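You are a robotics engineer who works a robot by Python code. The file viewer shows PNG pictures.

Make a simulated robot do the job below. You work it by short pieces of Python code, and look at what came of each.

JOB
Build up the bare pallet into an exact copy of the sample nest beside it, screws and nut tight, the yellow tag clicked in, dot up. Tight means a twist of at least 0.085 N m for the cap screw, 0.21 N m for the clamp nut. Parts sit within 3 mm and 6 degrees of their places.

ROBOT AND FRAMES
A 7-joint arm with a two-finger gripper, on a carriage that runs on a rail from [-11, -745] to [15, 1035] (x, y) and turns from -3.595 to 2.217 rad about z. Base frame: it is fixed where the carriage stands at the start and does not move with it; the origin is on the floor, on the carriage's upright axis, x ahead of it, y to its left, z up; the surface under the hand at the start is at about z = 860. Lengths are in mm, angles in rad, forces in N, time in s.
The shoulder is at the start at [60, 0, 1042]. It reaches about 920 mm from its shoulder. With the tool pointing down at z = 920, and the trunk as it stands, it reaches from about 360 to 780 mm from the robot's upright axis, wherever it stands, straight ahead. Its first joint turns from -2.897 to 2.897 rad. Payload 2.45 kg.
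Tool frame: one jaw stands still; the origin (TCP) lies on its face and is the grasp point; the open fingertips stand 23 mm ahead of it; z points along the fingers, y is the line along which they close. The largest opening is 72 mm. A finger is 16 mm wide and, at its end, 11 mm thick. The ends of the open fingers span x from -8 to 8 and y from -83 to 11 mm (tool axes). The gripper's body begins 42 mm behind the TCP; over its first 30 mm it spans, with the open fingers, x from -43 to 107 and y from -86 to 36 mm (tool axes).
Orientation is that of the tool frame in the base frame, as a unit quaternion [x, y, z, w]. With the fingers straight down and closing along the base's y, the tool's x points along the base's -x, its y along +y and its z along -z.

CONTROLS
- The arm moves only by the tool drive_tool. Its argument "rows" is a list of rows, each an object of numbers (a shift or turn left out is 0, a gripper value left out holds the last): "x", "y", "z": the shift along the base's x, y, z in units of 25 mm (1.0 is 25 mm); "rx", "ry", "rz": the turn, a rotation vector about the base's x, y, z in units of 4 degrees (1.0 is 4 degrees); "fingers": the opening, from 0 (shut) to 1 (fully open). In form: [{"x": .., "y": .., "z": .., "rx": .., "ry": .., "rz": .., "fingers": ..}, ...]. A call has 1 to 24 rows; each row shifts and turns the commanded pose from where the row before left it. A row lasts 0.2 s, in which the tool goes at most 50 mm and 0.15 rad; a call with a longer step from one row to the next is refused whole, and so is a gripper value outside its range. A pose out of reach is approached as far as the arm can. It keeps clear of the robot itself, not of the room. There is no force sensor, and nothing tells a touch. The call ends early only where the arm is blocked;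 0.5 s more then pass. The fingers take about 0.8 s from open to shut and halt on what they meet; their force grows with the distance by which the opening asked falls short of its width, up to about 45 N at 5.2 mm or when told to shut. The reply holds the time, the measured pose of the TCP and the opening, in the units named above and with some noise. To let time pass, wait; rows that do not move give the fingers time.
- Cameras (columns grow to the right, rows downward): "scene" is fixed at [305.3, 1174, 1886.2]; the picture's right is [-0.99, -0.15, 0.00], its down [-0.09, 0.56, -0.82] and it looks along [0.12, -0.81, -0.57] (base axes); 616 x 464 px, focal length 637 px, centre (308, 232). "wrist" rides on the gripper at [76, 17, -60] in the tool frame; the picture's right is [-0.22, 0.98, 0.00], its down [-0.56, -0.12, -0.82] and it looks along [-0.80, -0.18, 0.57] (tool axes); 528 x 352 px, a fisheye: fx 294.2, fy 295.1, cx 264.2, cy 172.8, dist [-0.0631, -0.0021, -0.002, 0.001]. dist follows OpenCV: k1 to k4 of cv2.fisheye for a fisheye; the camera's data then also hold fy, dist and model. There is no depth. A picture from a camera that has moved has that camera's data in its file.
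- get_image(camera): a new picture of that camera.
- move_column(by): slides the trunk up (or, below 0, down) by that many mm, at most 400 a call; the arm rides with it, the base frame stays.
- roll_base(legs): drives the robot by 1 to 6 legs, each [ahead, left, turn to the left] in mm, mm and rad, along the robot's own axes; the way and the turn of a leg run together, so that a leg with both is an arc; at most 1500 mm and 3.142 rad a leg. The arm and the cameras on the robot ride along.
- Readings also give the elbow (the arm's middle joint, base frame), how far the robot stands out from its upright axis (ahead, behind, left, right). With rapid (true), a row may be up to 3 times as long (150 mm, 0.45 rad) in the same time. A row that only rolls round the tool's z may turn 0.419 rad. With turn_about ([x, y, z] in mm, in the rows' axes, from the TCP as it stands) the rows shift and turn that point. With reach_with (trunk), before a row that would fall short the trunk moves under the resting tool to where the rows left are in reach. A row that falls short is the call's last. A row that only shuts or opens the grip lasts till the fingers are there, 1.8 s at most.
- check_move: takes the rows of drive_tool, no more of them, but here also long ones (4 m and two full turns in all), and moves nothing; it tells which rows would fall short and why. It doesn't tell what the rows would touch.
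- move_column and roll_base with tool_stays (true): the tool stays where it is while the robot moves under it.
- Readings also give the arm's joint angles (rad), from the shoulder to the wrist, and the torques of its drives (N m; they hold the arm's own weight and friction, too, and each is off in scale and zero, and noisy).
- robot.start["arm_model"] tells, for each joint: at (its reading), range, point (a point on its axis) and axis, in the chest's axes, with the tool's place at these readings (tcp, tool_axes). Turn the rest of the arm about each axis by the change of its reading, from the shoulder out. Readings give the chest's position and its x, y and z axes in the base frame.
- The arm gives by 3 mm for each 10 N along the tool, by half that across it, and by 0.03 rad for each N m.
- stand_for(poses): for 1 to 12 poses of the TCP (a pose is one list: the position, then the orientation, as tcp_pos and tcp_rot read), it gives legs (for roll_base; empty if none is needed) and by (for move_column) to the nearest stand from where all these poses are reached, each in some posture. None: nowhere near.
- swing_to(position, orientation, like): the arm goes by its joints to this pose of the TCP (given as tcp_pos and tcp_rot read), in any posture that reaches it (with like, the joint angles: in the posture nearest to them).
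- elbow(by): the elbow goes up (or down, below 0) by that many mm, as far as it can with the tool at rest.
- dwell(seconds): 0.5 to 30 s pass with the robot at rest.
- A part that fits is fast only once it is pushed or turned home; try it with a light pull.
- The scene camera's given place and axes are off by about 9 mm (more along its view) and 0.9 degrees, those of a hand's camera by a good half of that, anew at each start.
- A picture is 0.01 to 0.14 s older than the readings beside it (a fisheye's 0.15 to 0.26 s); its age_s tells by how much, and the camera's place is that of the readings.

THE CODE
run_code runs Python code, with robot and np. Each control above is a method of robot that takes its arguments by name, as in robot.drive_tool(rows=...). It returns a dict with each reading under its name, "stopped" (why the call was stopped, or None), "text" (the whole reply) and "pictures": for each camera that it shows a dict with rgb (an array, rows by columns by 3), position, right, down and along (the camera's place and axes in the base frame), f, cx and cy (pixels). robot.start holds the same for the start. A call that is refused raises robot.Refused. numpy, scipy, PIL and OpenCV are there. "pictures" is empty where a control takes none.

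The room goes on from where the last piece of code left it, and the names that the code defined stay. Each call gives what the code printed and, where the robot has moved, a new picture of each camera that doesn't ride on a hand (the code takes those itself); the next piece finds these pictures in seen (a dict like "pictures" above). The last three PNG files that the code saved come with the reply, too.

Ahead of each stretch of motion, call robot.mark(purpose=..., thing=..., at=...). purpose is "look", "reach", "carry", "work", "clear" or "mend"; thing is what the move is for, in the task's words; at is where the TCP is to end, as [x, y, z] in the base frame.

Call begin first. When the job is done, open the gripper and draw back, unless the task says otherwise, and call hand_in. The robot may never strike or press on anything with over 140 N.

Request:
begin()

```text
The code runs in /workdir/runs/start0.
clock: 0.0
tcp_pos: [367.6, -300.4, 1128.2]
tcp_rot: [0.0, 1.0, 0.0, 0.0]
finger_gap: 71.7
joint angles: [0.92, 0.223, 0.173, 1.843, -0.396, 1.269, -1.082]
joint torques: [-0.1, -14.62, 0.72, -8.59, -0.08, -0.08, 0.02]
elbow: [142.0, -96.8, 1429.9]
trunk travel left (down, up): [-525.0, 65.0]
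robot x, y, heading: [0.2, -0.4, 0.003]
stands out: [431.0, 228.0, 1247.0, 957.0]
chest position: [0.7, -0.0, 1043.0]
chest axes: [[1.0, 0.0, 0.0], [0.0, 1.0, 0.0], [0.0, 0.0, 1.0]]
at 0 s; pictures: scene
```

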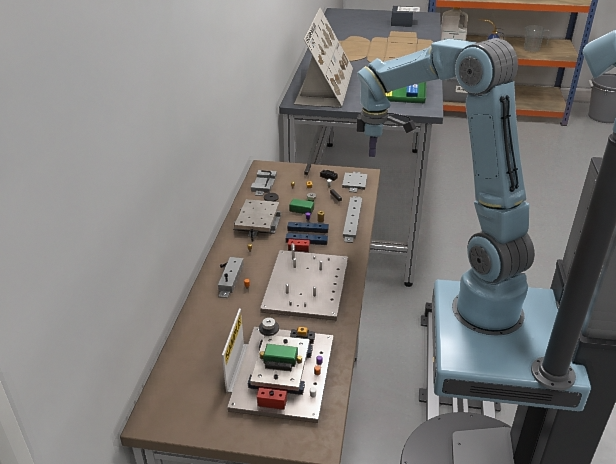

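```python
import os, json
from PIL import Image
print(robot.start.keys())
for k,v in robot.start.items():
    if k not in('pictures',): print(k, v)
p=robot.start['pictures']
for k in p: print(k,{a:(b if a!='rgb' else b.shape) for a,b in p[k].items()})
r=robot.get_image(camera='wrist')
print(r.keys()); print(r['text'])
w=r['pictures']['wrist']
print({a:(b if a!='rgb' else b.shape) for a,b in w.items()})
Image.fromarray(w['rgb']).resize((1056,704),Image.LANCZOS).save('w0.png')
s=p['scene']['rgb']
Image.fromarray(s).crop((200,150,400,430)).resize((1000,1400),Image.LANCZOS).save('s0.png')
print(os.listdir('.'))
```

```text
dict_keys(['stopped', 'text', 'clock', 'tcp_pos', 'tcp_rot', 'finger_gap', 'joint angles', 'joint torques', 'elbow', 'trunk travel left (down, up)', 'robot x, y, heading', 'stands out', 'chest position', 'chest axes', 'pictures', 'arm_model'])
stopped None
text clock: 0.0
tcp_pos: [367.6, -300.4, 1128.2]
tcp_rot: [0.0, 1.0, 0.0, 0.0]
finger_gap: 71.7
joint angles: [0.92, 0.223, 0.173, 1.843, -0.396, 1.269, -1.082]
joint torques: [-0.1, -14.62, 0.72, -8.59, -0.08, -0.08, 0.02]
elbow: [142.0, -96.8, 1429.9]
trunk travel left (down, up): [-525.0, 65.0]
robot x, y, heading: [0.2, -0.4, 0.003]
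stands out: [431.0, 228.0, 1247.0, 957.0]
chest position: [0.7, -0.0, 1043.0]
chest axes: [[1.0, 0.0, 0.0], [0.0, 1.0, 0.0], [0.0, 0.0, 1.0]]
clock 0.0
tcp_pos [367.6, -300.4, 1128.2]
tcp_rot [0.0, 1.0, 0.0, 0.0]
finger_gap 71.7
joint angles [0.92, 0.223, 0.173, 1.843, -0.396, 1.269, -1.082]
joint torques [-0.1, -14.62, 0.72, -8.59, -0.08, -0.08, 0.02]
elbow [142.0, -96.8, 1429.9]
trunk travel left (down, up) [-525.0, 65.0]
robot x, y, heading [0.2, -0.4, 0.003]
stands out [431.0, 228.0, 1247.0, 957.0]
chest position [0.7, -0.0, 1043.0]
chest axes [[1.0, 0.0, 0.0], [0.0, 1.0, 0.0], [0.0, 0.0, 1.0]]
arm_model {'at': [0.91909, 0.2241, 0.17296, 1.84307, -0.39619, 1.2692, -1.08263], 'range': [[-2.86234, 2.86234], [-1.46608, 2.05949], [-2.56563, 2.56563], [0.03491, 2.56563], [-2.86234, 2.86234], [-2.86234, 2.86234], [-3.00197, 3.00197]], 'point': [[60.0, 0.0, -168.4], [60.0, 0.0, 0.0], [76.4, -21.5, 118.7], [142.2, -96.9, 387.4], [222.7, -171.1, 372.0], [367.4, -300.6, 267.7], [367.4, -300.6, 197.7]], 'axis': [[0.0, 0.0, -1.0], [0.7951, 0.6065, 0.0], [0.1347, -0.1766, 0.975], [0.6814, 0.7309, 0.0382], [0.6567, -0.5874, -0.473], [0.7648, 0.4062, -0.5002], [0.0, 0.0001, -1.0]], 'slides': [False, False, False, False, False, False, False], 'tcp': [367.4, -300.6, 86.1], 'tool_axes': [[-1.0, 0.0001, 0.0], [0.0001, 1.0, 0.0001], [0.0, 0.0001, -1.0]]}
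scene {'position': array([ 305.3, 1174. , 1886.2]), 'right': array([-0.9886, -0.1508,  0.    ]), 'down': array([-0.0855,  0.5602, -0.8239]), 'along': array([ 0.1243, -0.8145, -0.5667]), 'f': 637.4, 'cx': 308.0, 'cy': 232.0, 'age_s': 0.096, 'rgb': (464, 616, 3)}
wrist {'position': array([ 292.2, -284.3, 1188.3]), 'right': array([2.175e-01, 9.760e-01, 4.000e-04]), 'down': array([ 0.5603, -0.1252,  0.8188]), 'along': array([ 0.7992, -0.1779, -0.5742]), 'f': 294.2, 'cx': 264.2, 'cy': 172.8, 'fy': 295.1, 'dist': array([-0.0631, -0.0021, -0.002 ,  0.001 ]), 'model': 'fisheye', 'age_s': 0.22, 'rgb': (352, 528, 3)}
dict_keys(['stopped', 'text', 'taken', 'pictures'])
taken
{'position': array([ 292.2, -284.3, 1188.3]), 'right': array([2.175e-01, 9.760e-01, 4.000e-04]), 'down': array([ 0.5603, -0.1252,  0.8188]), 'along': array([ 0.7992, -0.1779, -0.5742]), 'f': 294.2, 'cx': 264.2, 'cy': 172.8, 'fy': 295.1, 'dist': array([-0.0631, -0.0021, -0.002 ,  0.001 ]), 'model': 'fisheye', 'age_s': 0.22, 'rgb': (352, 528, 3)}
['now.json', '.link', 's0.png', '.new', '.mark', '.shown', 'printed.txt', 'w0.png', 'pics']
at 0 s; pictures: w0.png, s0.png
```

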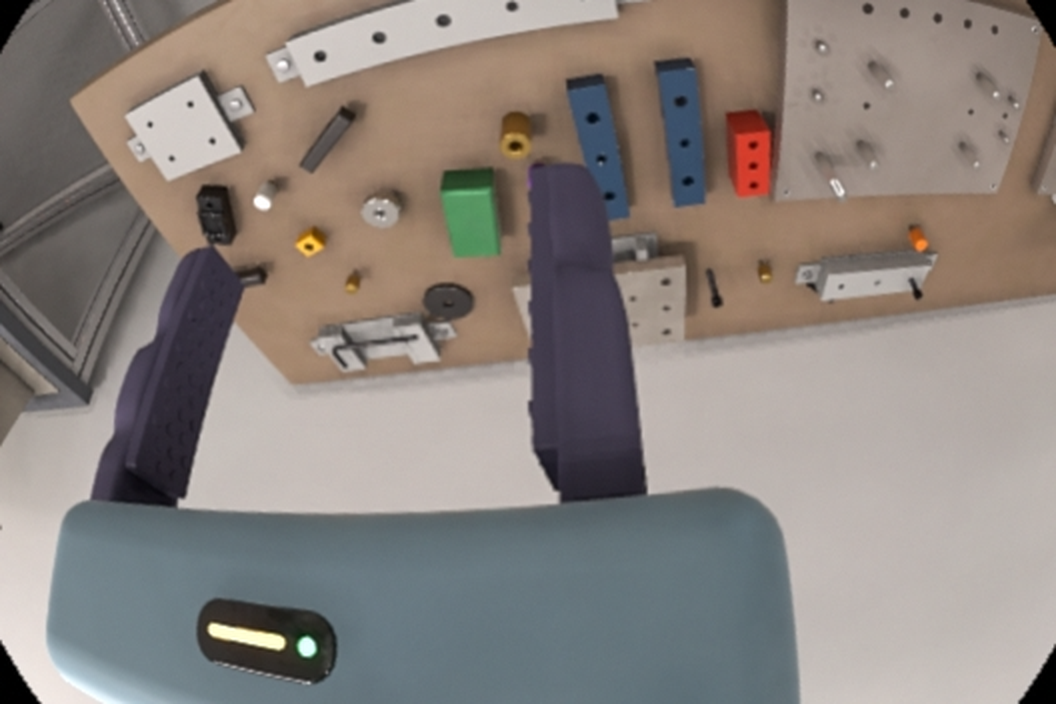

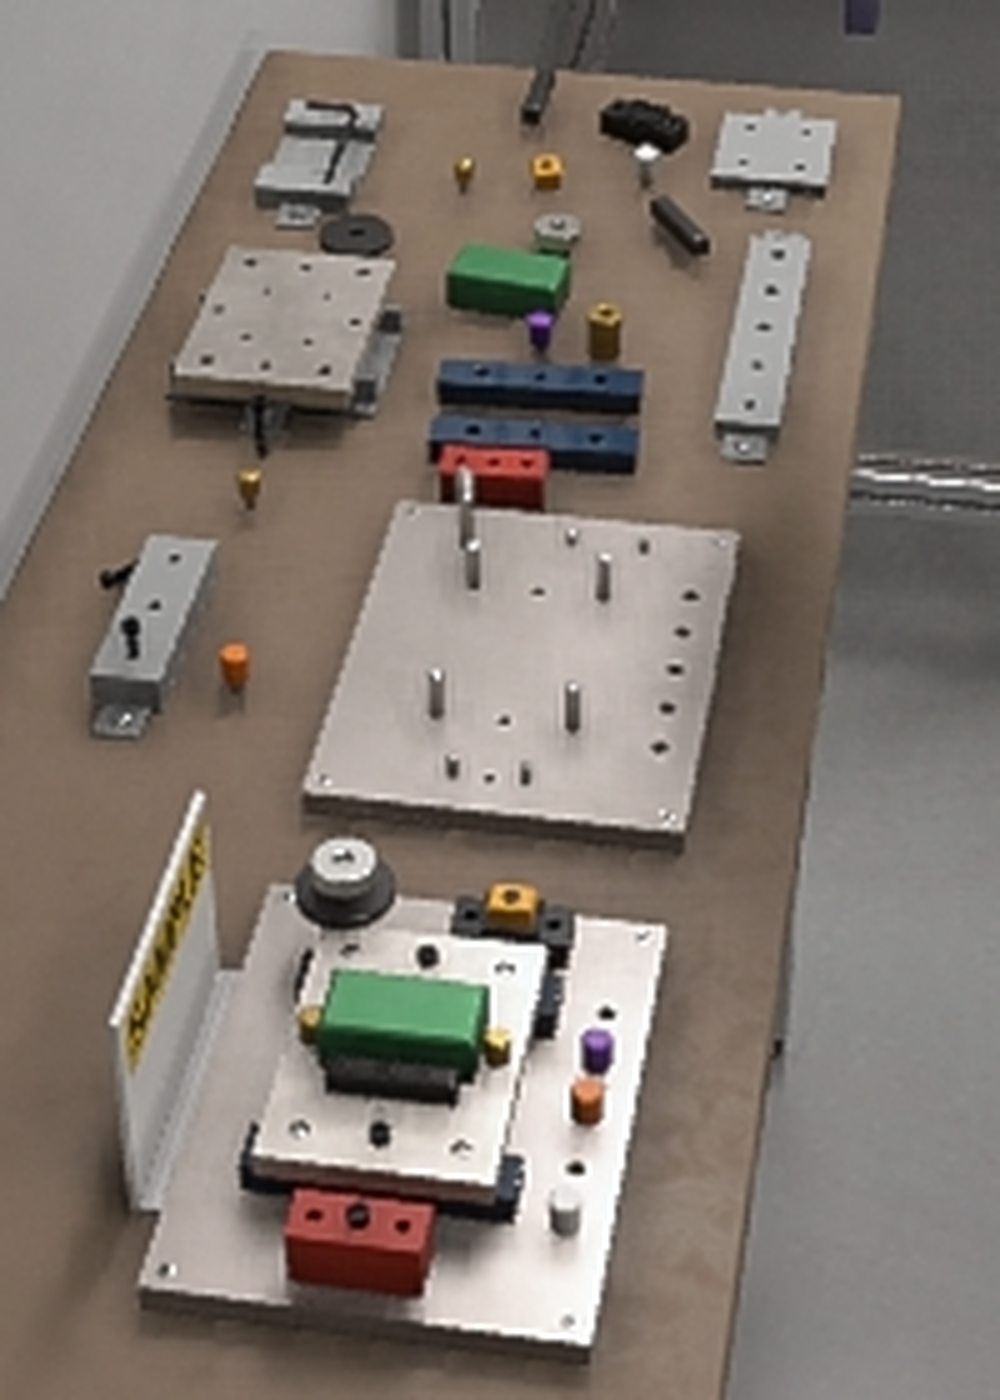

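```python
import cv2, pickle, time
from scipy.spatial.transform import Rotation as Rot
np.set_printoptions(precision=2,suppress=True,linewidth=160)
def grab(cam,n=4):
    acc=None
    for i in range(n):
        p=robot.get_image(camera=cam)['pictures'][cam]
        acc=p['rgb'].astype(np.float32) if acc is None else acc+p['rgb']
    q=dict(p); q['rgb']=acc/n
    return q
t=time.time()
S0=grab('scene',16); W0=grab('wrist',12)
print(time.time()-t)
def crop(p,box,sc,name,grid=0,gam=1.0):
    a=np.clip(p['rgb'] if isinstance(p,dict) else p,0,255).astype(np.float32)
    x0,y0,x1,y1=box
    a=a[y0:y1,x0:x1]
    a=cv2.resize(a,None,fx=sc,fy=sc,interpolation=cv2.INTER_CUBIC)
    a=(np.clip(a/255,0,1)**gam*255).astype(np.uint8).copy()
    if grid:
        for x in range((x0+grid-1)//grid*grid,x1,grid):
            X=int((x-x0+0.5)*sc); cv2.line(a,(X,0),(X,8),(255,255,0),1); cv2.putText(a,str(x),(X+2,20),0,0.4,(255,255,0),1)
        for y in range((y0+grid-1)//grid*grid,y1,grid):
            Y=int((y-y0+0.5)*sc); cv2.line(a,(0,Y),(8,Y),(255,255,0),1); cv2.putText(a,str(y),(10,Y+4),0,0.4,(255,255,0),1)
    Image.fromarray(a).save(name)
crop(S0,(215,300,345,430),9,'a.png',10,0.8)
crop(S0,(210,155,385,325),7,'b.png',10,0.8)
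crop(W0,(30,0,528,210),3,'c.png',20,0.9)
print(open('now.json').read()[:600]); print(os.listdir('pics')[:5])
```

```text
16.336316347122192
{"scene": "pics/001_scene"}
['024_wrist.json', '001_scene.png', '015_scene.json', '029_wrist.png', '009_scene.png']
at 0 s; pictures: a.png, b.png, c.png
```

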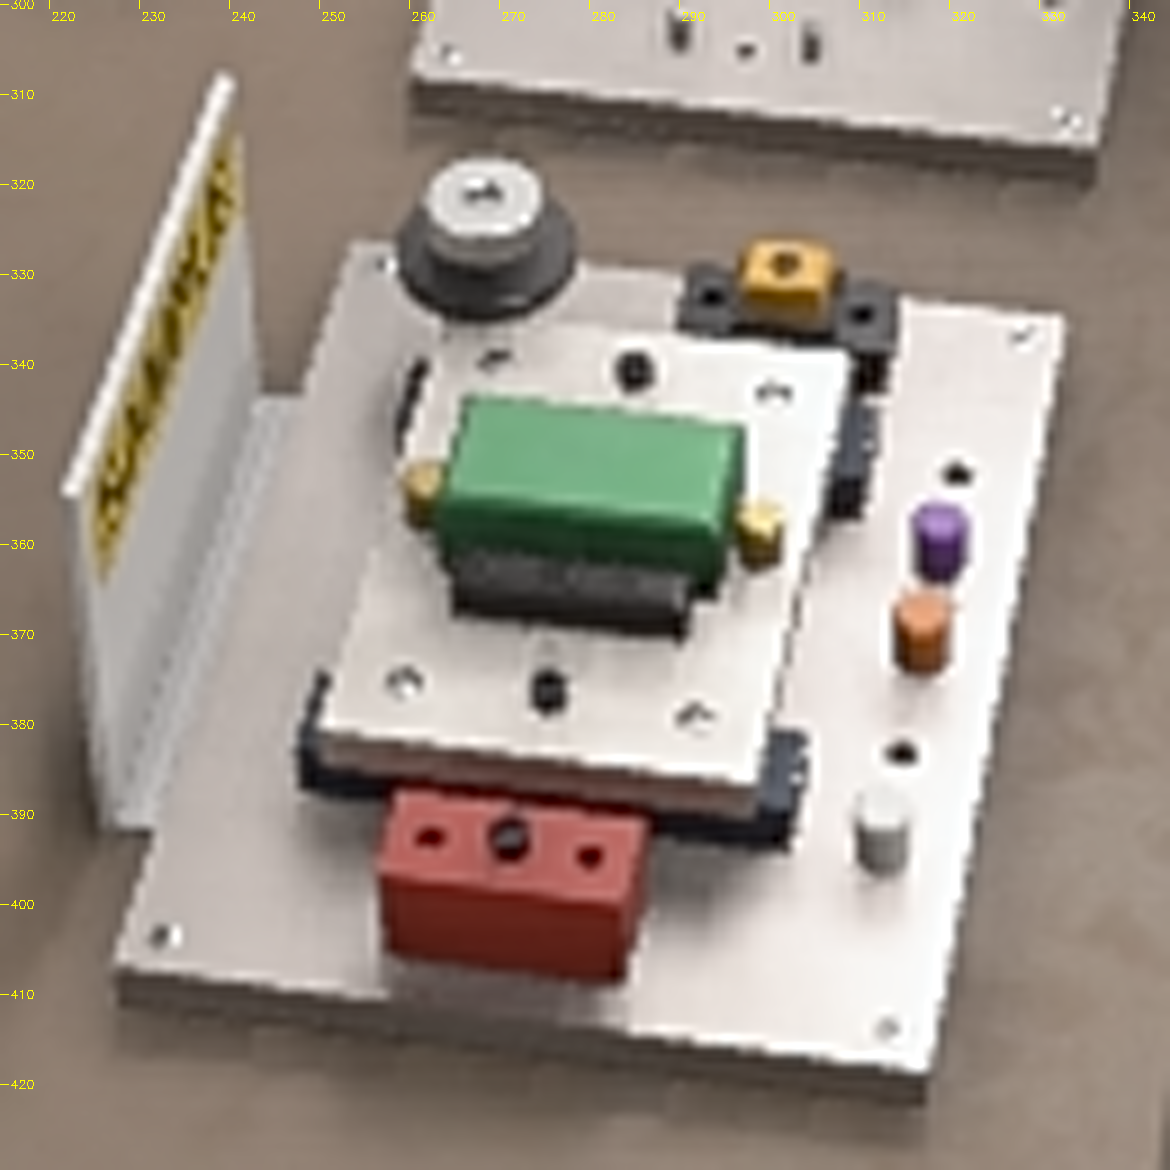

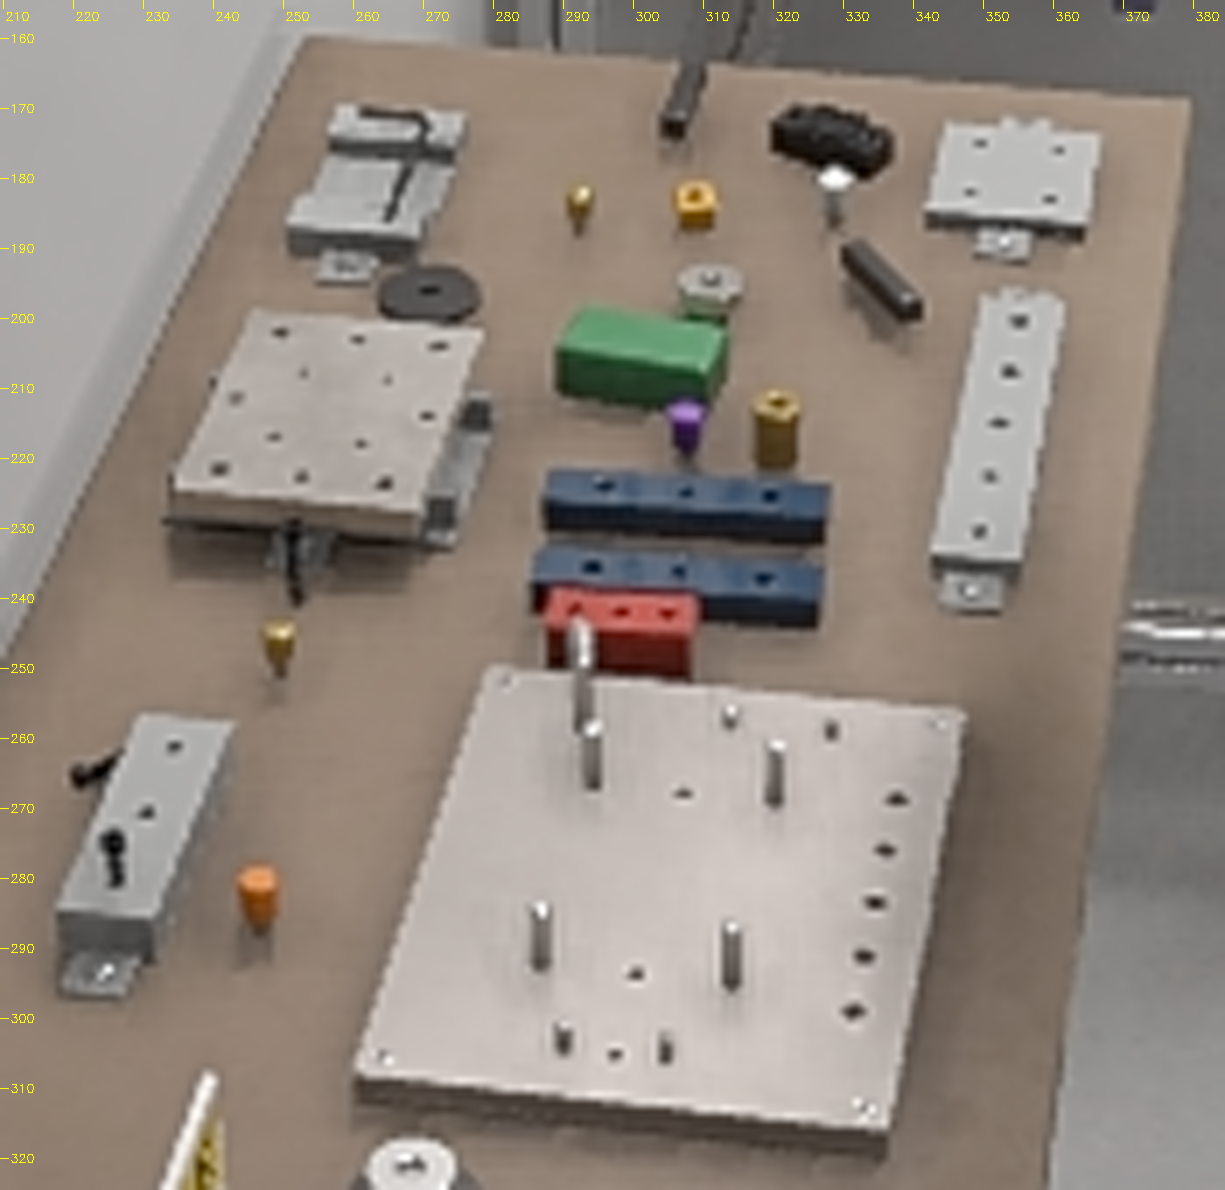

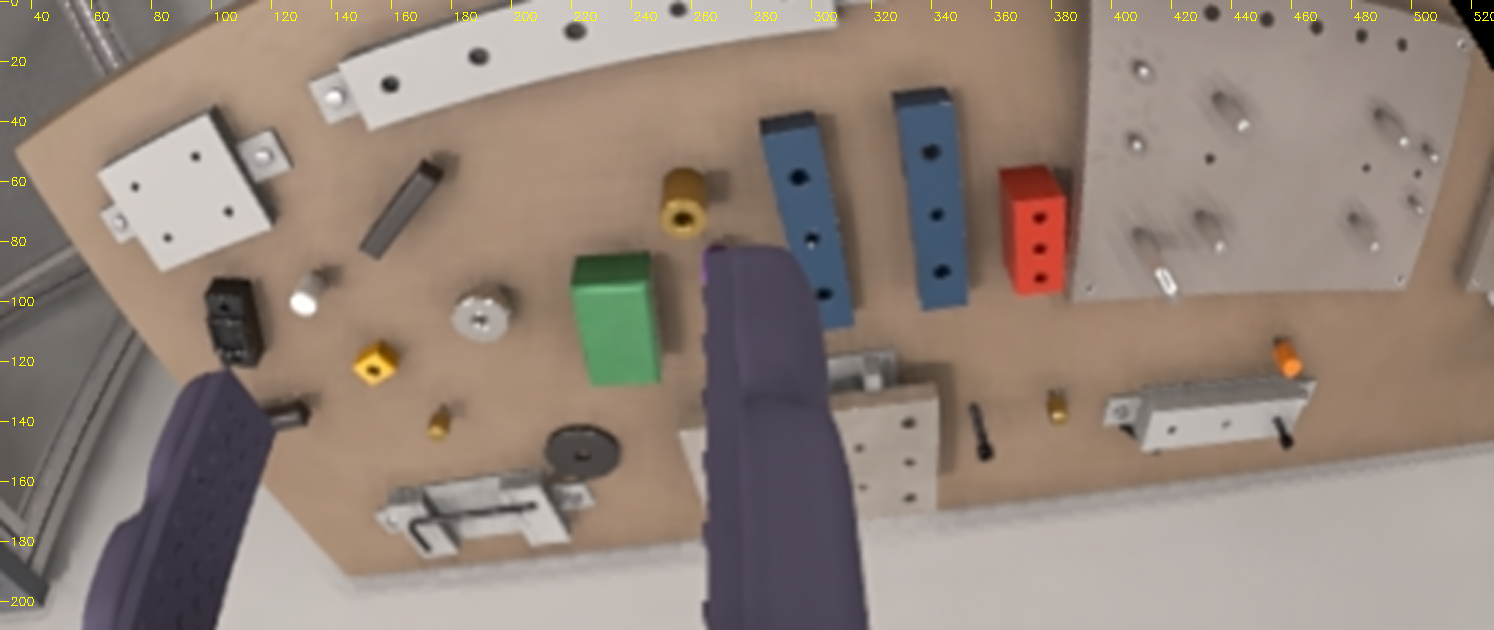

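```python
def camR(p): return np.array([p['right'],p['down'],p['along']],float)
def ray(p,uv):
    uv=np.atleast_2d(np.array(uv,float))
    if p.get('model')=='fisheye':
        x=(uv[:,0]-p['cx'])/p['f']; y=(uv[:,1]-p['cy'])/p['fy']
        td=np.hypot(x,y); th=td.copy(); k=p['dist']
        for i in range(12):
            t2=th*th
            g=th*(1+k[0]*t2+k[1]*t2**2+k[2]*t2**3+k[3]*t2**4)-td
            dg=1+3*k[0]*t2+5*k[1]*t2**2+7*k[2]*t2**3+9*k[3]*t2**4
            th=th-g/dg
        s=np.sin(th)/np.maximum(td,1e-9)
        d=np.stack([x*s,y*s,np.cos(th)],1)
    else:
        d=np.stack([(uv[:,0]-p['cx'])/p['f'],(uv[:,1]-p['cy'])/p['f'],np.ones(len(uv))],1)
        d/=np.linalg.norm(d,axis=1)[:,None]
    return d@camR(p)
def proj(p,X):
    X=np.asarray(X,float); sh=X.shape[:-1]
    c=(X.reshape(-1,3)-p['position'])@camR(p).T
    if p.get('model')=='fisheye':
        r=np.hypot(c[:,0],c[:,1]); th=np.arctan2(r,c[:,2]); k=p['dist']; t2=th*th
        td=th*(1+k[0]*t2+k[1]*t2**2+k[2]*t2**3+k[3]*t2**4)
        s=td/np.maximum(r,1e-9)
        o=np.stack([p['cx']+p['f']*c[:,0]*s,p['cy']+p['fy']*c[:,1]*s],1)
    else:
        o=np.stack([p['cx']+p['f']*c[:,0]/c[:,2],p['cy']+p['f']*c[:,1]/c[:,2]],1)
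    return o.reshape(sh+(2,))
def onz(p,uv,z):
    d=ray(p,uv); t=(z-p['position'][2])/d[:,2]
    o=p['position']+d*t[:,None]
    return o[0] if len(o)==1 else o
def tri(obs):
    A=np.zeros((3,3)); b=np.zeros(3)
    for p,uv in obs:
        d=ray(p,uv)[0]; M=np.eye(3)-np.outer(d,d); A+=M; b+=M@p['position']
    X=np.linalg.solve(A,b)
    return X,[float(np.round(np.linalg.norm(proj(p,X)-np.array(uv)),2)) for p,uv in obs]
def px(box,sc,x,y): return (box[0]+(x+0.5)/sc-0.5, box[1]+(y+0.5)/sc-0.5)
B=lambda x,y:px((210,155),7,x,y); C=lambda x,y:px((30,0),3,x,y); A_=lambda x,y:px((215,300),9,x,y)
pairs={'tabcorner near':(B(1192,100),C(16,150)),'tabcorner far':(B(304,35),C(349,576)),
'strip1':(B(1019,320),C(390,84)),'strip4':(B(990,476),C(678,9)),'sleeve':(B(778,402),C(683,218)),'nut':(B(711,279),C(480,320)),
'tag':(B(696,196),C(374,370)),'washer':(B(430,290),C(583,456)),'r1a':(B(769,496),C(799,177)),'r1b':(B(604,485),C(824,293)),
'r2a':(B(764,579),C(931,152)),'r2b':(B(592,567),C(941,271)),'reda':(B(667,613),C(1040,217)),'redm':(B(621,611),C(1040,248)),
'ph1':(B(897,798),C(1211,13)),'ph5':(B(854,1011),C(1402,45)),'th1':(B(683,793),C(1210,158)),'th2':(B(636,973),C(1366,168)),'th3':(B(615,1054),C(1417,173)),
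'deckh':(B(385,484),C(908,423)),'deckh2':(B(220,468),C(910,497)),'hold1':(B(175,746),C(1171,429)),'scrA':(B(112,840),C(1287,442)),'scrB':(B(293,530),C(985,453))}
for k,(a,b) in pairs.items(): print(k,*tri([(S0,a),(W0,b)]))
for k,uv,z in [('pal',B(486,667),872),('pal',B(966,712),872),('pal',B(888,1132),872),('pal',B(355,1075),872),('sam',A_(352,241),872),('sam',A_(1065,318),872),('sam',A_(928,1072),872),('sam',A_(116,962),872)]:
    print(k,onz(S0,uv,z))
```

```text
tabcorner near [ 342.95 -611.68  907.17] [1.78, 3.75]
tabcorner far [ 773.56 -678.84  862.78] [2.78, 3.9]
strip1 [ 404.72 -430.55  894.8 ] [1.86, 4.53]
strip4 [ 407.16 -318.94  890.32] [1.42, 3.5]
sleeve [ 495.24 -338.5   902.05] [2.07, 4.85]
nut [ 539.02 -448.76  888.34] [2.45, 5.18]
tag [ 556.75 -519.94  886.21] [2.51, 5.01]
washer [ 661.43 -439.29  876.49] [2.47, 4.36]
r1a [ 492.35 -290.06  889.36] [1.88, 4.24]
r1b [ 558.99 -288.82  887.52] [2.11, 4.34]
r2a [ 487.41 -235.05  888.56] [1.55, 3.38]
r2b [ 554.77 -234.02  886.45] [1.92, 3.84]
reda [ 518.55 -191.26  899.27] [1.73, 3.57]
redm [ 536.24 -190.55  898.6 ] [1.75, 3.53]
ph1 [ 422.64 -109.95  886.65] [0.78, 1.53]
ph5 [424.97   6.98 884.14] [0.44, 0.71]
th1 [ 499.39 -102.26  884.5 ] [1.33, 2.44]
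th2 [501.32  -1.59 883.28] [0.93, 1.45]
th3 [501.96  40.2  882.34] [0.85, 1.22]
deckh [ 641.84 -256.44  900.47] [2.16, 3.91]
deckh2 [ 709.18 -257.75  899.39] [2.42, 3.94]
hold1 [687.43 -93.77 888.53] [1.89, 2.78]
scrA [689.26 -14.64 906.55] [1.82, 2.49]
scrB [ 669.8  -215.22  903.79] [2.04, 3.47]
pal [ 592.28 -187.84  872.  ]
pal [ 406.48 -186.85  872.  ]
pal [408.73  52.47 872.  ]
pal [592.11  51.28 872.  ]
sam [593.84 115.47 872.  ]
sam [409.51 115.93 872.  ]
sam [411.07 354.68 872.  ]
sam [594.43 351.92 872.  ]
at 0 s; pictures: none, as the robot has not moved
```

```python
R0=Rot.from_quat([0,1,0,0])
def RD(yaw=0,tilt=0,roll=0):
    # yaw about base z (deg); tilt about tool y (deg); roll about tool x
    return Rot.from_euler('z',yaw,degrees=True)*R0*Rot.from_euler('y',tilt,degrees=True)*Rot.from_euler('x',roll,degrees=True)
class St: pass
st=St(); st.p=np.array(robot.start['tcp_pos'],float); st.R=Rot.from_quat(robot.start['tcp_rot']); st.f=1.0; st.r=robot.start
LOG=[]
def upd(r,show=True):
    st.r=r; st.mp=np.array(r['tcp_pos'],float); st.mR=Rot.from_quat(r['tcp_rot']); st.q=np.array(r['joint angles']); st.tau=np.array(r['joint torques']); st.gap=r['finger_gap']
    LOG.append(dict(t=r['clock'],p=st.p.copy(),R=st.R.as_quat(),mp=st.mp,mR=st.mR.as_quat(),q=st.q,tau=st.tau,gap=st.gap,f=st.f))
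    if show:
        print('t%.1f'%r['clock'],'tcp',st.mp,'err',st.mp-st.p,'roterr(deg)',np.degrees((st.mR*st.R.inv()).as_rotvec()),'gap',st.gap,'STOP '+str(r['stopped']) if r['stopped'] else '')
def mkrows(wps,v=40,w=0.13,blend=0.0,ease=True):
    # wps: list of (pos,R,f) ; smooth path through them
    P=[st.p]+[np.array(a[0],float) for a in wps]; Rs=[st.R]; F=[st.f]
    for a in wps:
        Rs.append(a[1] if len(a)>1 and a[1] is not None else Rs[-1]); F.append(a[2] if len(a)>2 and a[2] is not None else F[-1])
    vs=[(a[3] if len(a)>3 else v) for a in wps]
    d=[max(np.linalg.norm(P[i+1]-P[i])/vs[i],(Rs[i+1]*Rs[i].inv()).magnitude()/w,1e-3) for i in range(len(wps))]
    T=np.r_[0,np.cumsum(d)]
    def at(s):
        s=min(max(s,0),T[-1]); i=min(np.searchsorted(T,s,side='right')-1,len(d)-1); u=(s-T[i])/d[i]
        return P[i]+u*(P[i+1]-P[i]), Rot.from_rotvec(u*(Rs[i+1]*Rs[i].inv()).as_rotvec())*Rs[i], F[i]+u*(F[i+1]-F[i])
    e=1.0 if (ease and T[-1]>1.5) else 0.0
    n=max(1,int(np.ceil(T[-1]+e-1e-6)))
    sp=np.ones(n)
    if e and n>2: sp[0]=sp[-1]=0.5
    ss=np.cumsum(sp)/sp.sum()*T[-1]
    out=[]
    for k,s in enumerate(ss):
        p,R,f=at(s)
        if blend>0:
            b=min(blend,s,T[-1]-s)
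            if b>0: p=np.mean([at(s+x)[0] for x in np.linspace(-b,b,9)],0)
        out.append((p,R,f))
    return out
def torows(poses):
    rows=[]; p,R=st.p,st.R
    for (p2,R2,f) in poses:
        dp=(p2-p)/25; dr=np.degrees((R2*R.inv()).as_rotvec())/4
        rows.append(dict(x=float(dp[0]),y=float(dp[1]),z=float(dp[2]),rx=float(dr[0]),ry=float(dr[1]),rz=float(dr[2]),fingers=float(np.clip(f,0,1))))
        p,R=p2,R2
    return rows
def run(poses,show=True,**kw):
    r=None
    for i in range(0,len(poses),24):
        ch=poses[i:i+24]
        r=robot.drive_tool(rows=torows(ch),**kw)
        st.p,st.R,st.f=np.array(ch[-1][0],float),ch[-1][1],ch[-1][2]
        upd(r,show and (i+24>=len(poses) or bool(r['stopped'])))
        if r['stopped']: print(r['text']); break
    return r
def go(*wps,show=True,**kw): return run(mkrows(list(wps),**kw),show)
def chk(*wps,**kw):
    poses=[(np.array(a[0],float),a[1] if len(a)>1 and a[1] is not None else st.R,st.f) for a in wps]
    r=robot.check_move(rows=torows(poses)); print(r['text']); return r
def mark(pu,th,at): robot.mark(purpose=pu,thing=th,at=[float(x) for x in at])
V={}
def shot(name,n=3):
    p=grab('wrist',n); p['tp']=st.mp.copy(); p['tR']=st.mR; p['cp']=st.p.copy(); p['cR']=st.R; p['gap']=st.gap; p['q']=st.q.copy(); V[name]=p
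    return p
def full(p,name='a.png',sc=2.5,h=270): crop(p,(0,0,528,h),sc,name,20,0.9)
upd(robot.start); W0['tp']=st.mp.copy(); W0['tR']=st.mR; V['w0']=W0
chk(((420,-60,1000),RD(0)),((420,240,1020),RD(0)))
mark('look','bare pallet and sample nest',(420,-60,1000))
r=go(((420,-60,1000),RD(0)))
print(r['text']); print(r['pictures'].keys())
p=shot('w1'); full(p); print(p['position'])
```

```text
t0.0 tcp [ 367.6 -300.4 1128.2] err [0. 0. 0.] roterr(deg) [0. 0. 0.] gap 71.7 
every row is in reach
t2.1 tcp [418.7 -59.5 998.1] err [-1.3  0.5 -1.9] roterr(deg) [0. 0. 0.] gap 71.7 
clock: 2.1
tcp_pos: [418.7, -59.5, 998.1]
tcp_rot: [0.0, 1.0, 0.0, 0.0]
finger_gap: 71.7
joint angles: [0.422, 0.284, 0.298, 2.257, -0.328, 0.717, -0.202]
joint torques: [0.37, -13.93, 1.55, -6.31, 0.11, 0.15, -0.02]
elbow: [201.4, -52.1, 1422.1]
joints allow a turn about the tool's z of: [5.934, -3.491]
trunk travel left (down, up): [-525.0, 65.0]
robot x, y, heading: [0.2, -0.4, 0.003]
stands out: [471.0, 228.0, 1247.0, 957.0]
chest position: [0.6, -0.1, 1043.0]
chest axes: [[1.0, 0.0, 0.0001], [0.0, 1.0, 0.0001], [-0.0001, -0.0001, 1.0]]
dict_keys([])
[ 342.3  -43.7 1057.4]
at 2 s; pictures: scene, a.png
```

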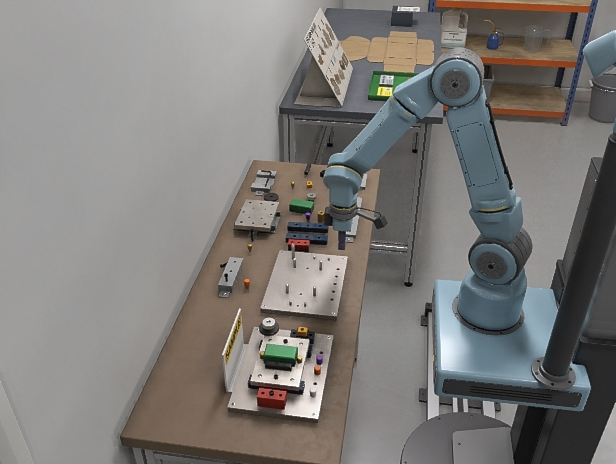

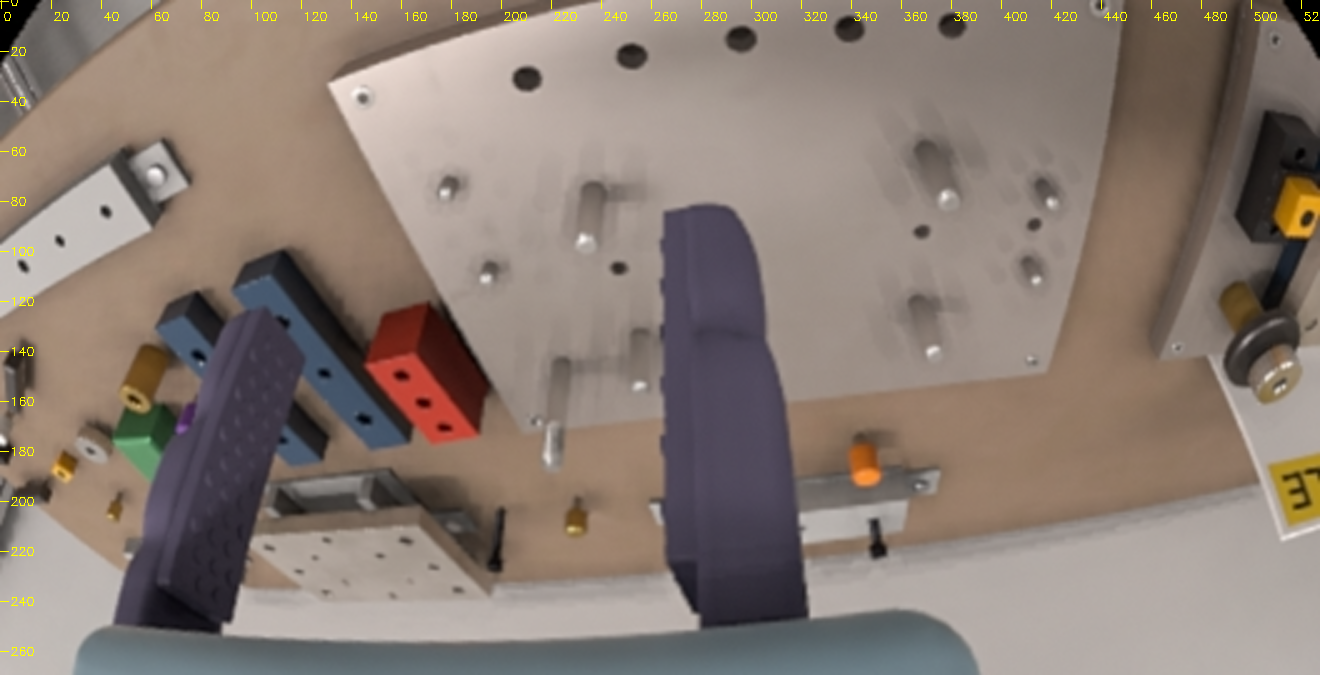

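```python
print(r['tcp_rot'], camR(p).round(4).tolist())
mark('look','sample nest',(425,205,1015))
r=go(((425,205,1015),RD(0)))
p=shot('w2',4); full(p); print(r['tcp_rot'],p['position'],camR(p).round(4).tolist())
crop(p,(130,0,450,200),4,'b.png',20,0.8)
```

```text
[0.0, 1.0, 0.0, 0.0] [[0.2162, 0.9764, 0.001], [0.5597, -0.1248, 0.8192], [0.8, -0.1766, -0.5734]]
t4.2 tcp [ 425.8  205.9 1015.7] err [0.8 0.9 0.7] roterr(deg) [-0.11  0.    0.  ] gap 71.7 
[0.0, 1.0, -0.001, 0.0] [ 349.4  221.2 1075.6] [[0.2173, 0.9761, -0.0019], [0.5591, -0.1229, 0.8199], [0.8001, -0.1792, -0.5724]]
at 4 s; pictures: scene, a.png, b.png
```

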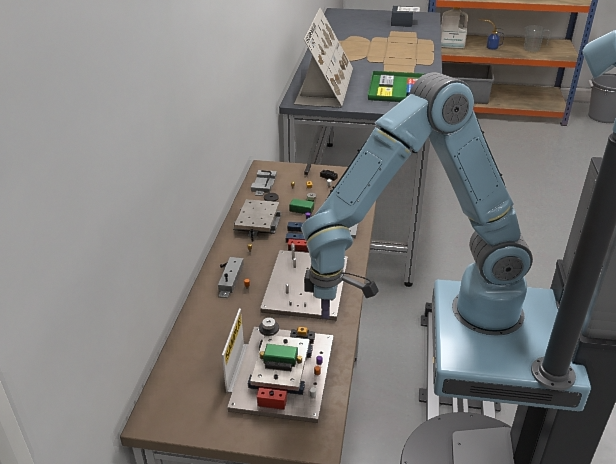

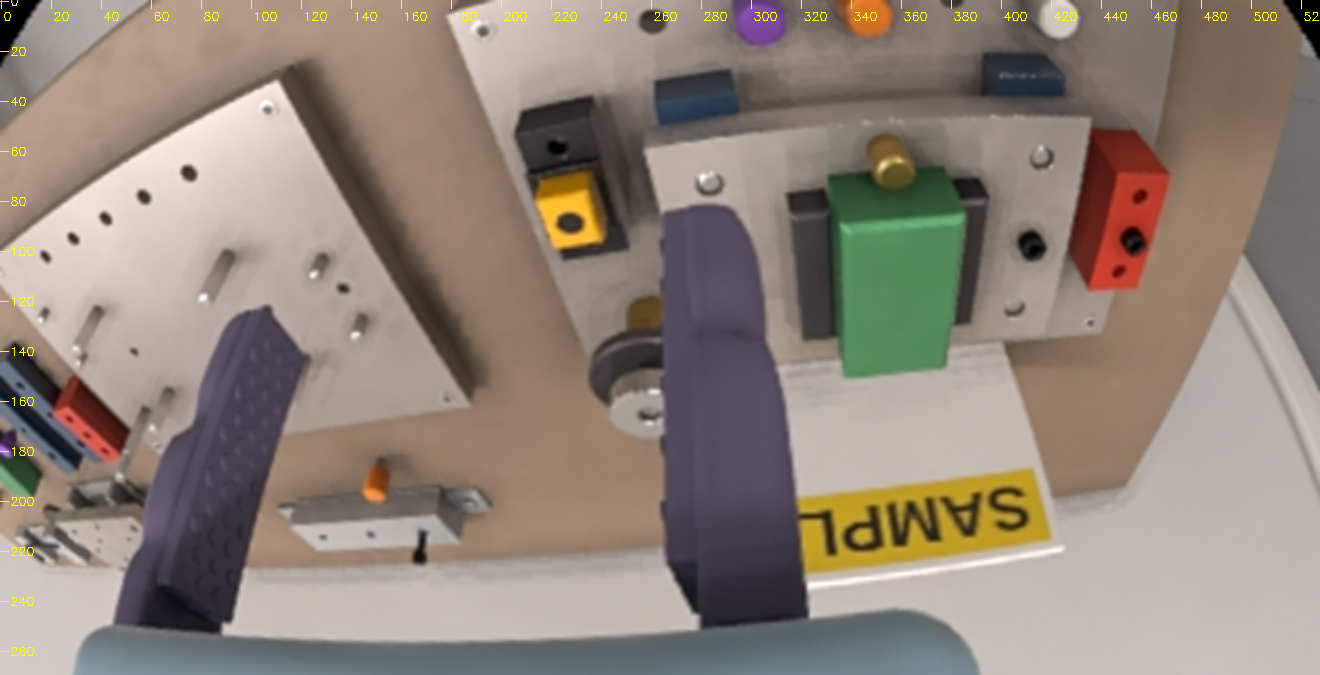

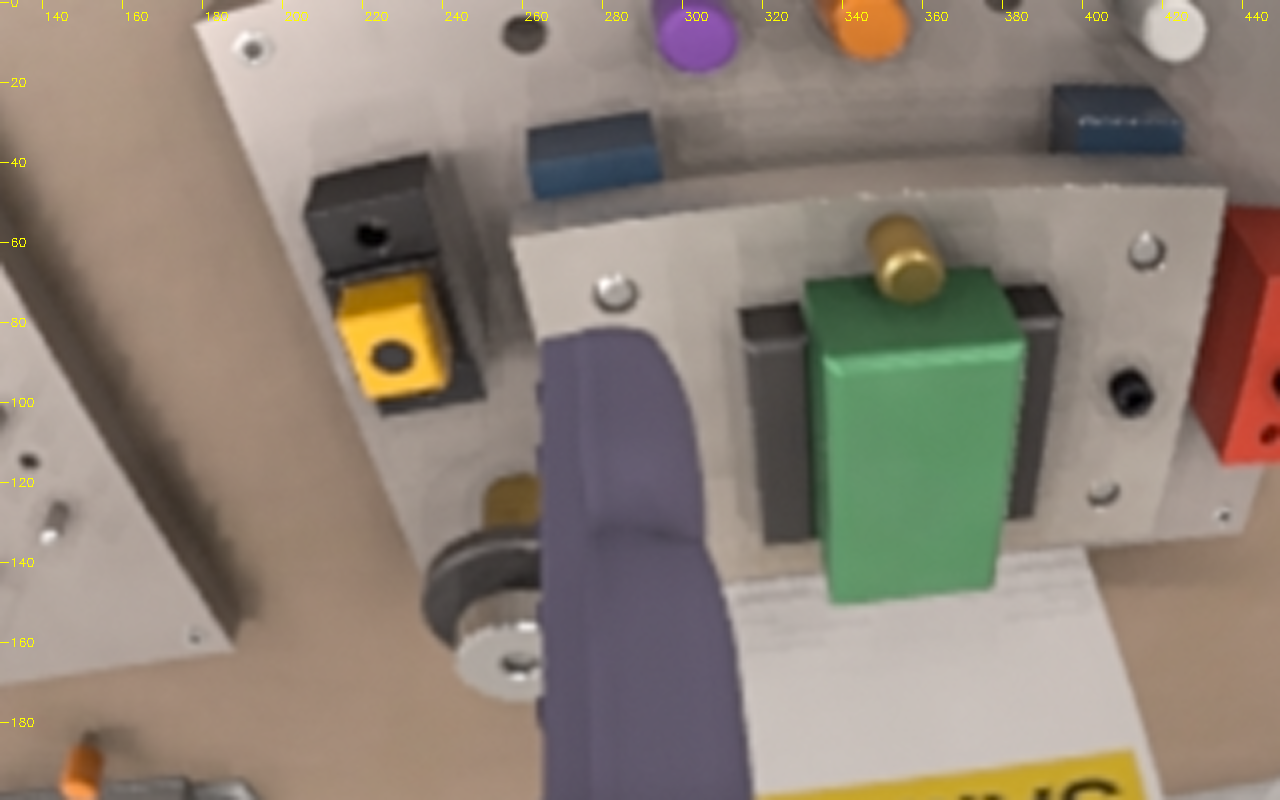

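```python
chk(((432,75,975),RD(80)))
mark('look','sample nest: tag seat and clamp',(432,75,975))
r=go(((430,130,1005),RD(45)),((432,75,975),RD(80)),blend=1)
p=shot('w3',4); full(p); print(r['text'])
crop(p,(80,30,330,230),5,'b.png',20,0.7)
```

```text
every row is in reach
t7.1 tcp [432.3  74.6 974.9] err [ 0.3 -0.4 -0.1] roterr(deg) [ 0.22 -0.26  0.02] gap 71.7 
clock: 7.1
tcp_pos: [432.3, 74.6, 974.9]
tcp_rot: [-0.643, 0.766, 0.0, 0.003]
finger_gap: 71.7
joint angles: [0.356, 0.421, 0.679, 2.234, -0.639, 0.717, -0.929]
joint torques: [-0.21, -13.73, 2.84, -6.52, -0.05, 0.0, 0.05]
elbow: [249.7, -43.3, 1398.1]
joints allow a turn about the tool's z of: [6.283, -2.443]
trunk travel left (down, up): [-525.0, 65.0]
robot x, y, heading: [0.2, -0.4, 0.003]
stands out: [519.0, 228.0, 1247.0, 957.0]
chest position: [0.9, 0.4, 1041.7]
chest axes: [[1.0, 0.0, -0.0002], [0.0, 1.0, 0.0], [0.0002, 0.0, 1.0]]
at 7 s; pictures: scene, a.png, b.png
```

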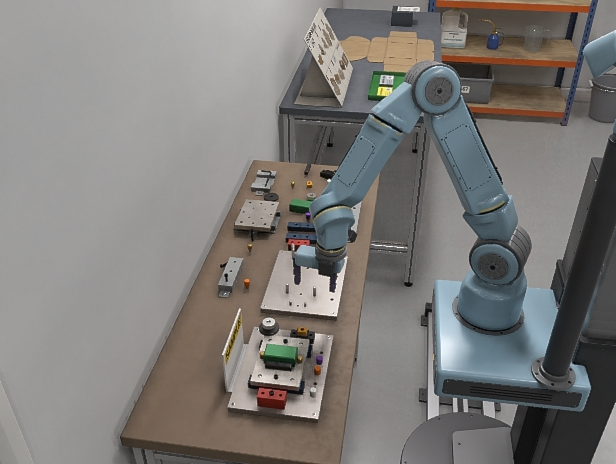

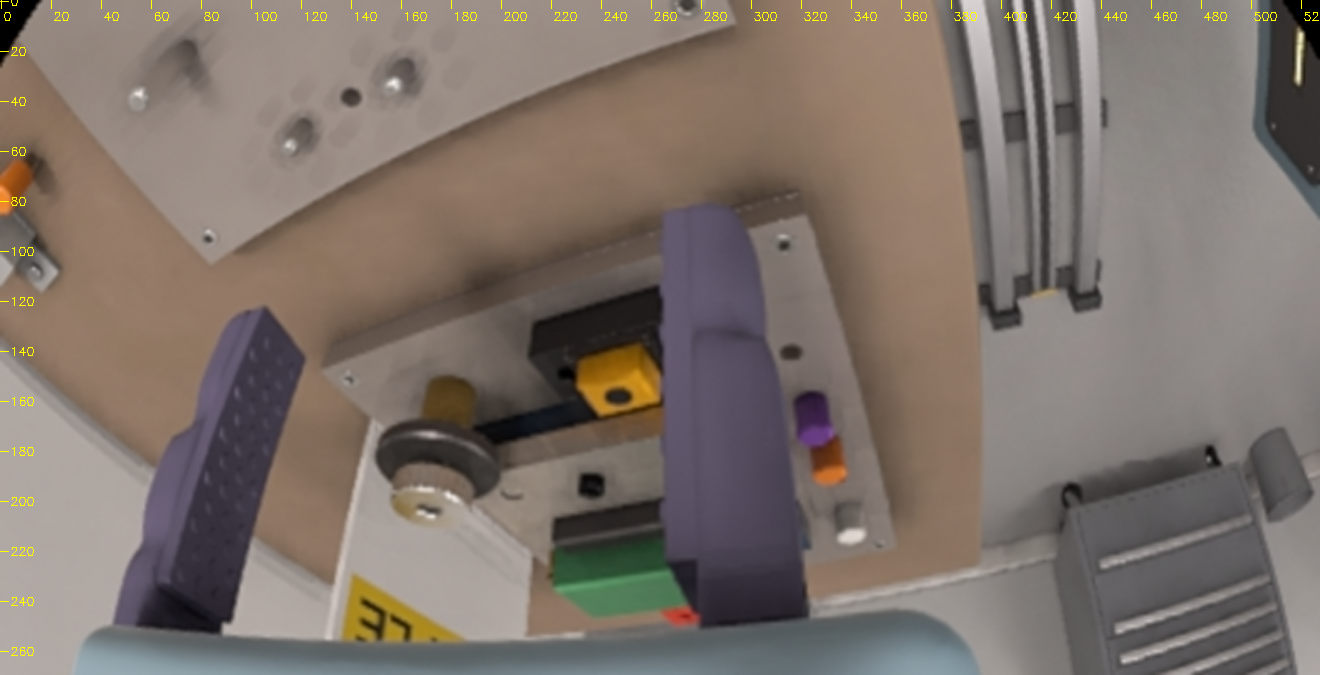

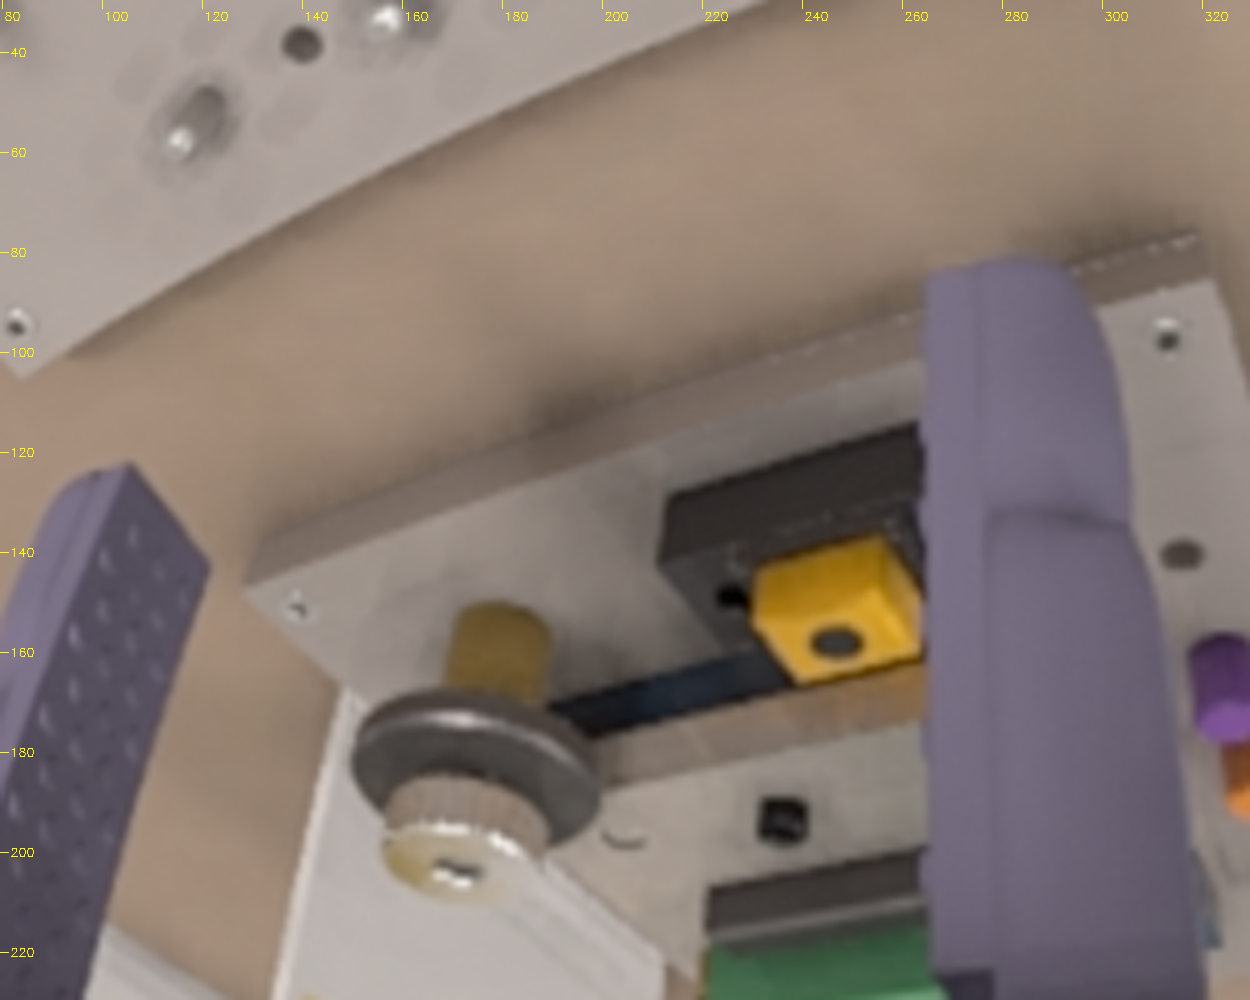

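```python
def gray(p): return p['rgb'].mean(2).astype(np.float32)
def blob(p,uv,r=5,sign=-1,ch=None):
    g=gray(p) if ch is None else ch
    u,v=uv
    for it in range(4):
        k=8; n=int((r+1.5)*k)
        gx,gy=np.meshgrid(np.arange(-n,n+1)/k,np.arange(-n,n+1)/k)
        a=cv2.remap(g,(gx+u).astype(np.float32),(gy+v).astype(np.float32),cv2.INTER_CUBIC,borderMode=cv2.BORDER_REPLICATE)*sign
        d=np.hypot(gx,gy)
        bg=np.median(a[(d>r)&(d<r+1.5)]); pk=np.percentile(a[d<r*0.7],97)
        m=((a>bg+0.5*(pk-bg))&(d<r+1)).astype(np.uint8)
        nl,lab=cv2.connectedComponents(m)
        if nl<2: return np.array([u,v])
        best=max(range(1,nl),key=lambda i:((lab==i)&(d<r*0.7)).sum())
        m=lab==best
        u,v=u+gx[m].mean(),v+gy[m].mean()
    return np.array([u,v])
def patches(items,name='a.png',r=10,sc=6,cols=10):
    tiles=[]
    for lab,p,uv in items:
        n=r*sc
        gx,gy=np.meshgrid(np.arange(-n,n+1)/sc+uv[0],np.arange(-n,n+1)/sc+uv[1])
        a=cv2.remap(p['rgb'].astype(np.float32),gx.astype(np.float32),gy.astype(np.float32),cv2.INTER_CUBIC)
        a=(np.clip(a/255,0,1)**0.8*255).astype(np.uint8).copy()
        cv2.circle(a,(n,n),1,(255,0,0),-1); cv2.putText(a,lab,(2,12),0,0.4,(255,255,0),1)
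        tiles.append(a)
    while len(tiles)%cols: tiles.append(tiles[0]*0)
    Image.fromarray(np.vstack([np.hstack(tiles[i:i+cols]) for i in range(0,len(tiles),cols)])).save(name)
F=lambda x,y:px((0,0),2.5,x,y)
V['S0']=S0
raw={'w1':dict(ph1=(527,78,8),ph2=(632,56,8),ph3=(741,39,8),ph4=(849,28,8),ph5=(952,25,8),th1=(619,268,5),th2=(922,231,5),th3=(1034,224,5),c00=(362,96,2.5),c11=(1031,360,2),s00=(1275,39,2),s10=(1177,348,2),
 st5=(105,211,4),st4=(60,241,4),st3=(23,266,4),reda=(402,375,4.5),redm=(423,403,4.5),redb=(444,427,4),r2m=(324,373,4),r2b=(364,419,4),dA2=(405,540,3),dS2=(433,567,3),dB2=(458,590,3),dL1=(327,541,3),dA1=(271,545,3),db12=(380,556,3),db11=(327,567,3),stag=(1307,218,4)),
'w2':dict(ph5=(189,173,5),ph4=(143,197,5),ph3=(105,218,4),ph2=(73,238,4),ph1=(45,256,3.5),th3=(343,288,4),th1=(134,351,3),c01=(268,107,2.5),c11=(446,397,2),s00=(483,30,3),s11=(1089,322,2),sph1=(652,20,7),stag=(570,222,7),sreda=(1140,196,5),sredb=(1119,271,4),h1=(323,535,3),h2=(371,535,3)),
'w3':dict(th3=(351,97,6),c11=(209,237,2.5),s00=(784,243,2.5),s10=(349,379,2),sph1=(791,352,6),s01=(879,543,2),stag=(618,396,7))}
OBS={}
for vn,d in raw.items():
    for k,(x,y,rr) in d.items(): OBS[(vn,k)]=blob(V[vn],F(x,y),rr)
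for k,(x,y,rr) in dict(ph1=(1211,13,4),ph2=(1266,19,4),ph3=(1316,27,3.5),ph4=(1361,36,3),ph5=(1402,45,3),th1=(1210,158,3),th2=(1366,168,2.5),th3=(1417,173,2.5),st1=(390,84,5),st2=(478,56,5),st3=(575,31,5),reda=(1040,217,4),redm=(1040,248,4),redb=(1040,278,4),r2a=(931,152,5),r2m=(937,214,4),r2b=(941,271,4),r1a=(799,177,5),dA2=(908,423,3),dS2=(909,462,3),dB2=(910,497,3),db12=(859,448,2.5),h1=(1171,429,3),h2=(1226,424,3),tag=(374,370,3.5),q1=(195,156,3),q2=(135,186,3),q3=(168,237,3),q4=(228,211,3)).items():
    OBS[('w0',k)]=blob(W0,C(x,y),rr)
for k,(x,y,rr) in dict(ph1=(897,798,2.5),ph2=(885,850,2.5),ph3=(875,902,2.5),ph4=(865,956,2.5),ph5=(854,1011,2.5),th1=(683,793,2.2),th2=(636,973,2.2),th3=(615,1054,2.2),st1=(1019,320,2.5),st2=(1010,371,2.5),st3=(1000,422,2.5),st4=(990,476,2.5),st5=(980,531,2.5),reda=(667,613,2),redm=(621,611,2),r2a=(764,579,2.2),r2m=(679,572,2),r2b=(592,567,2.2),r1a=(769,496,2.2),dA2=(385,484,2),dS2=(302,476,2),dB2=(220,468,2),dA1=(440,345,2),dL1=(428,415,2),db12=(362,443,2),db11=(388,380,2),h1=(175,746,2.2),h2=(148,812,2.2),tag=(696,196,2),q1=(1049,199,2),q2=(1058,150,2),q3=(980,143,2),q4=(970,191,2)).items():
    OBS[('S0',k)]=blob(S0,B(x,y),rr)
for k,(x,y,rr) in dict(sph1=(956,473,2.5),stag=(786,265,2.5),sreda=(590,856,2.2),sredb=(430,837,2.2)).items():
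    OBS[('S0',k)]=blob(S0,A_(x,y),rr)
patches([(f'{a} {b}',V[a],uv) for (a,b),uv in OBS.items()],cols=12,r=9)
```

```text
at 7 s; pictures: a.png
```

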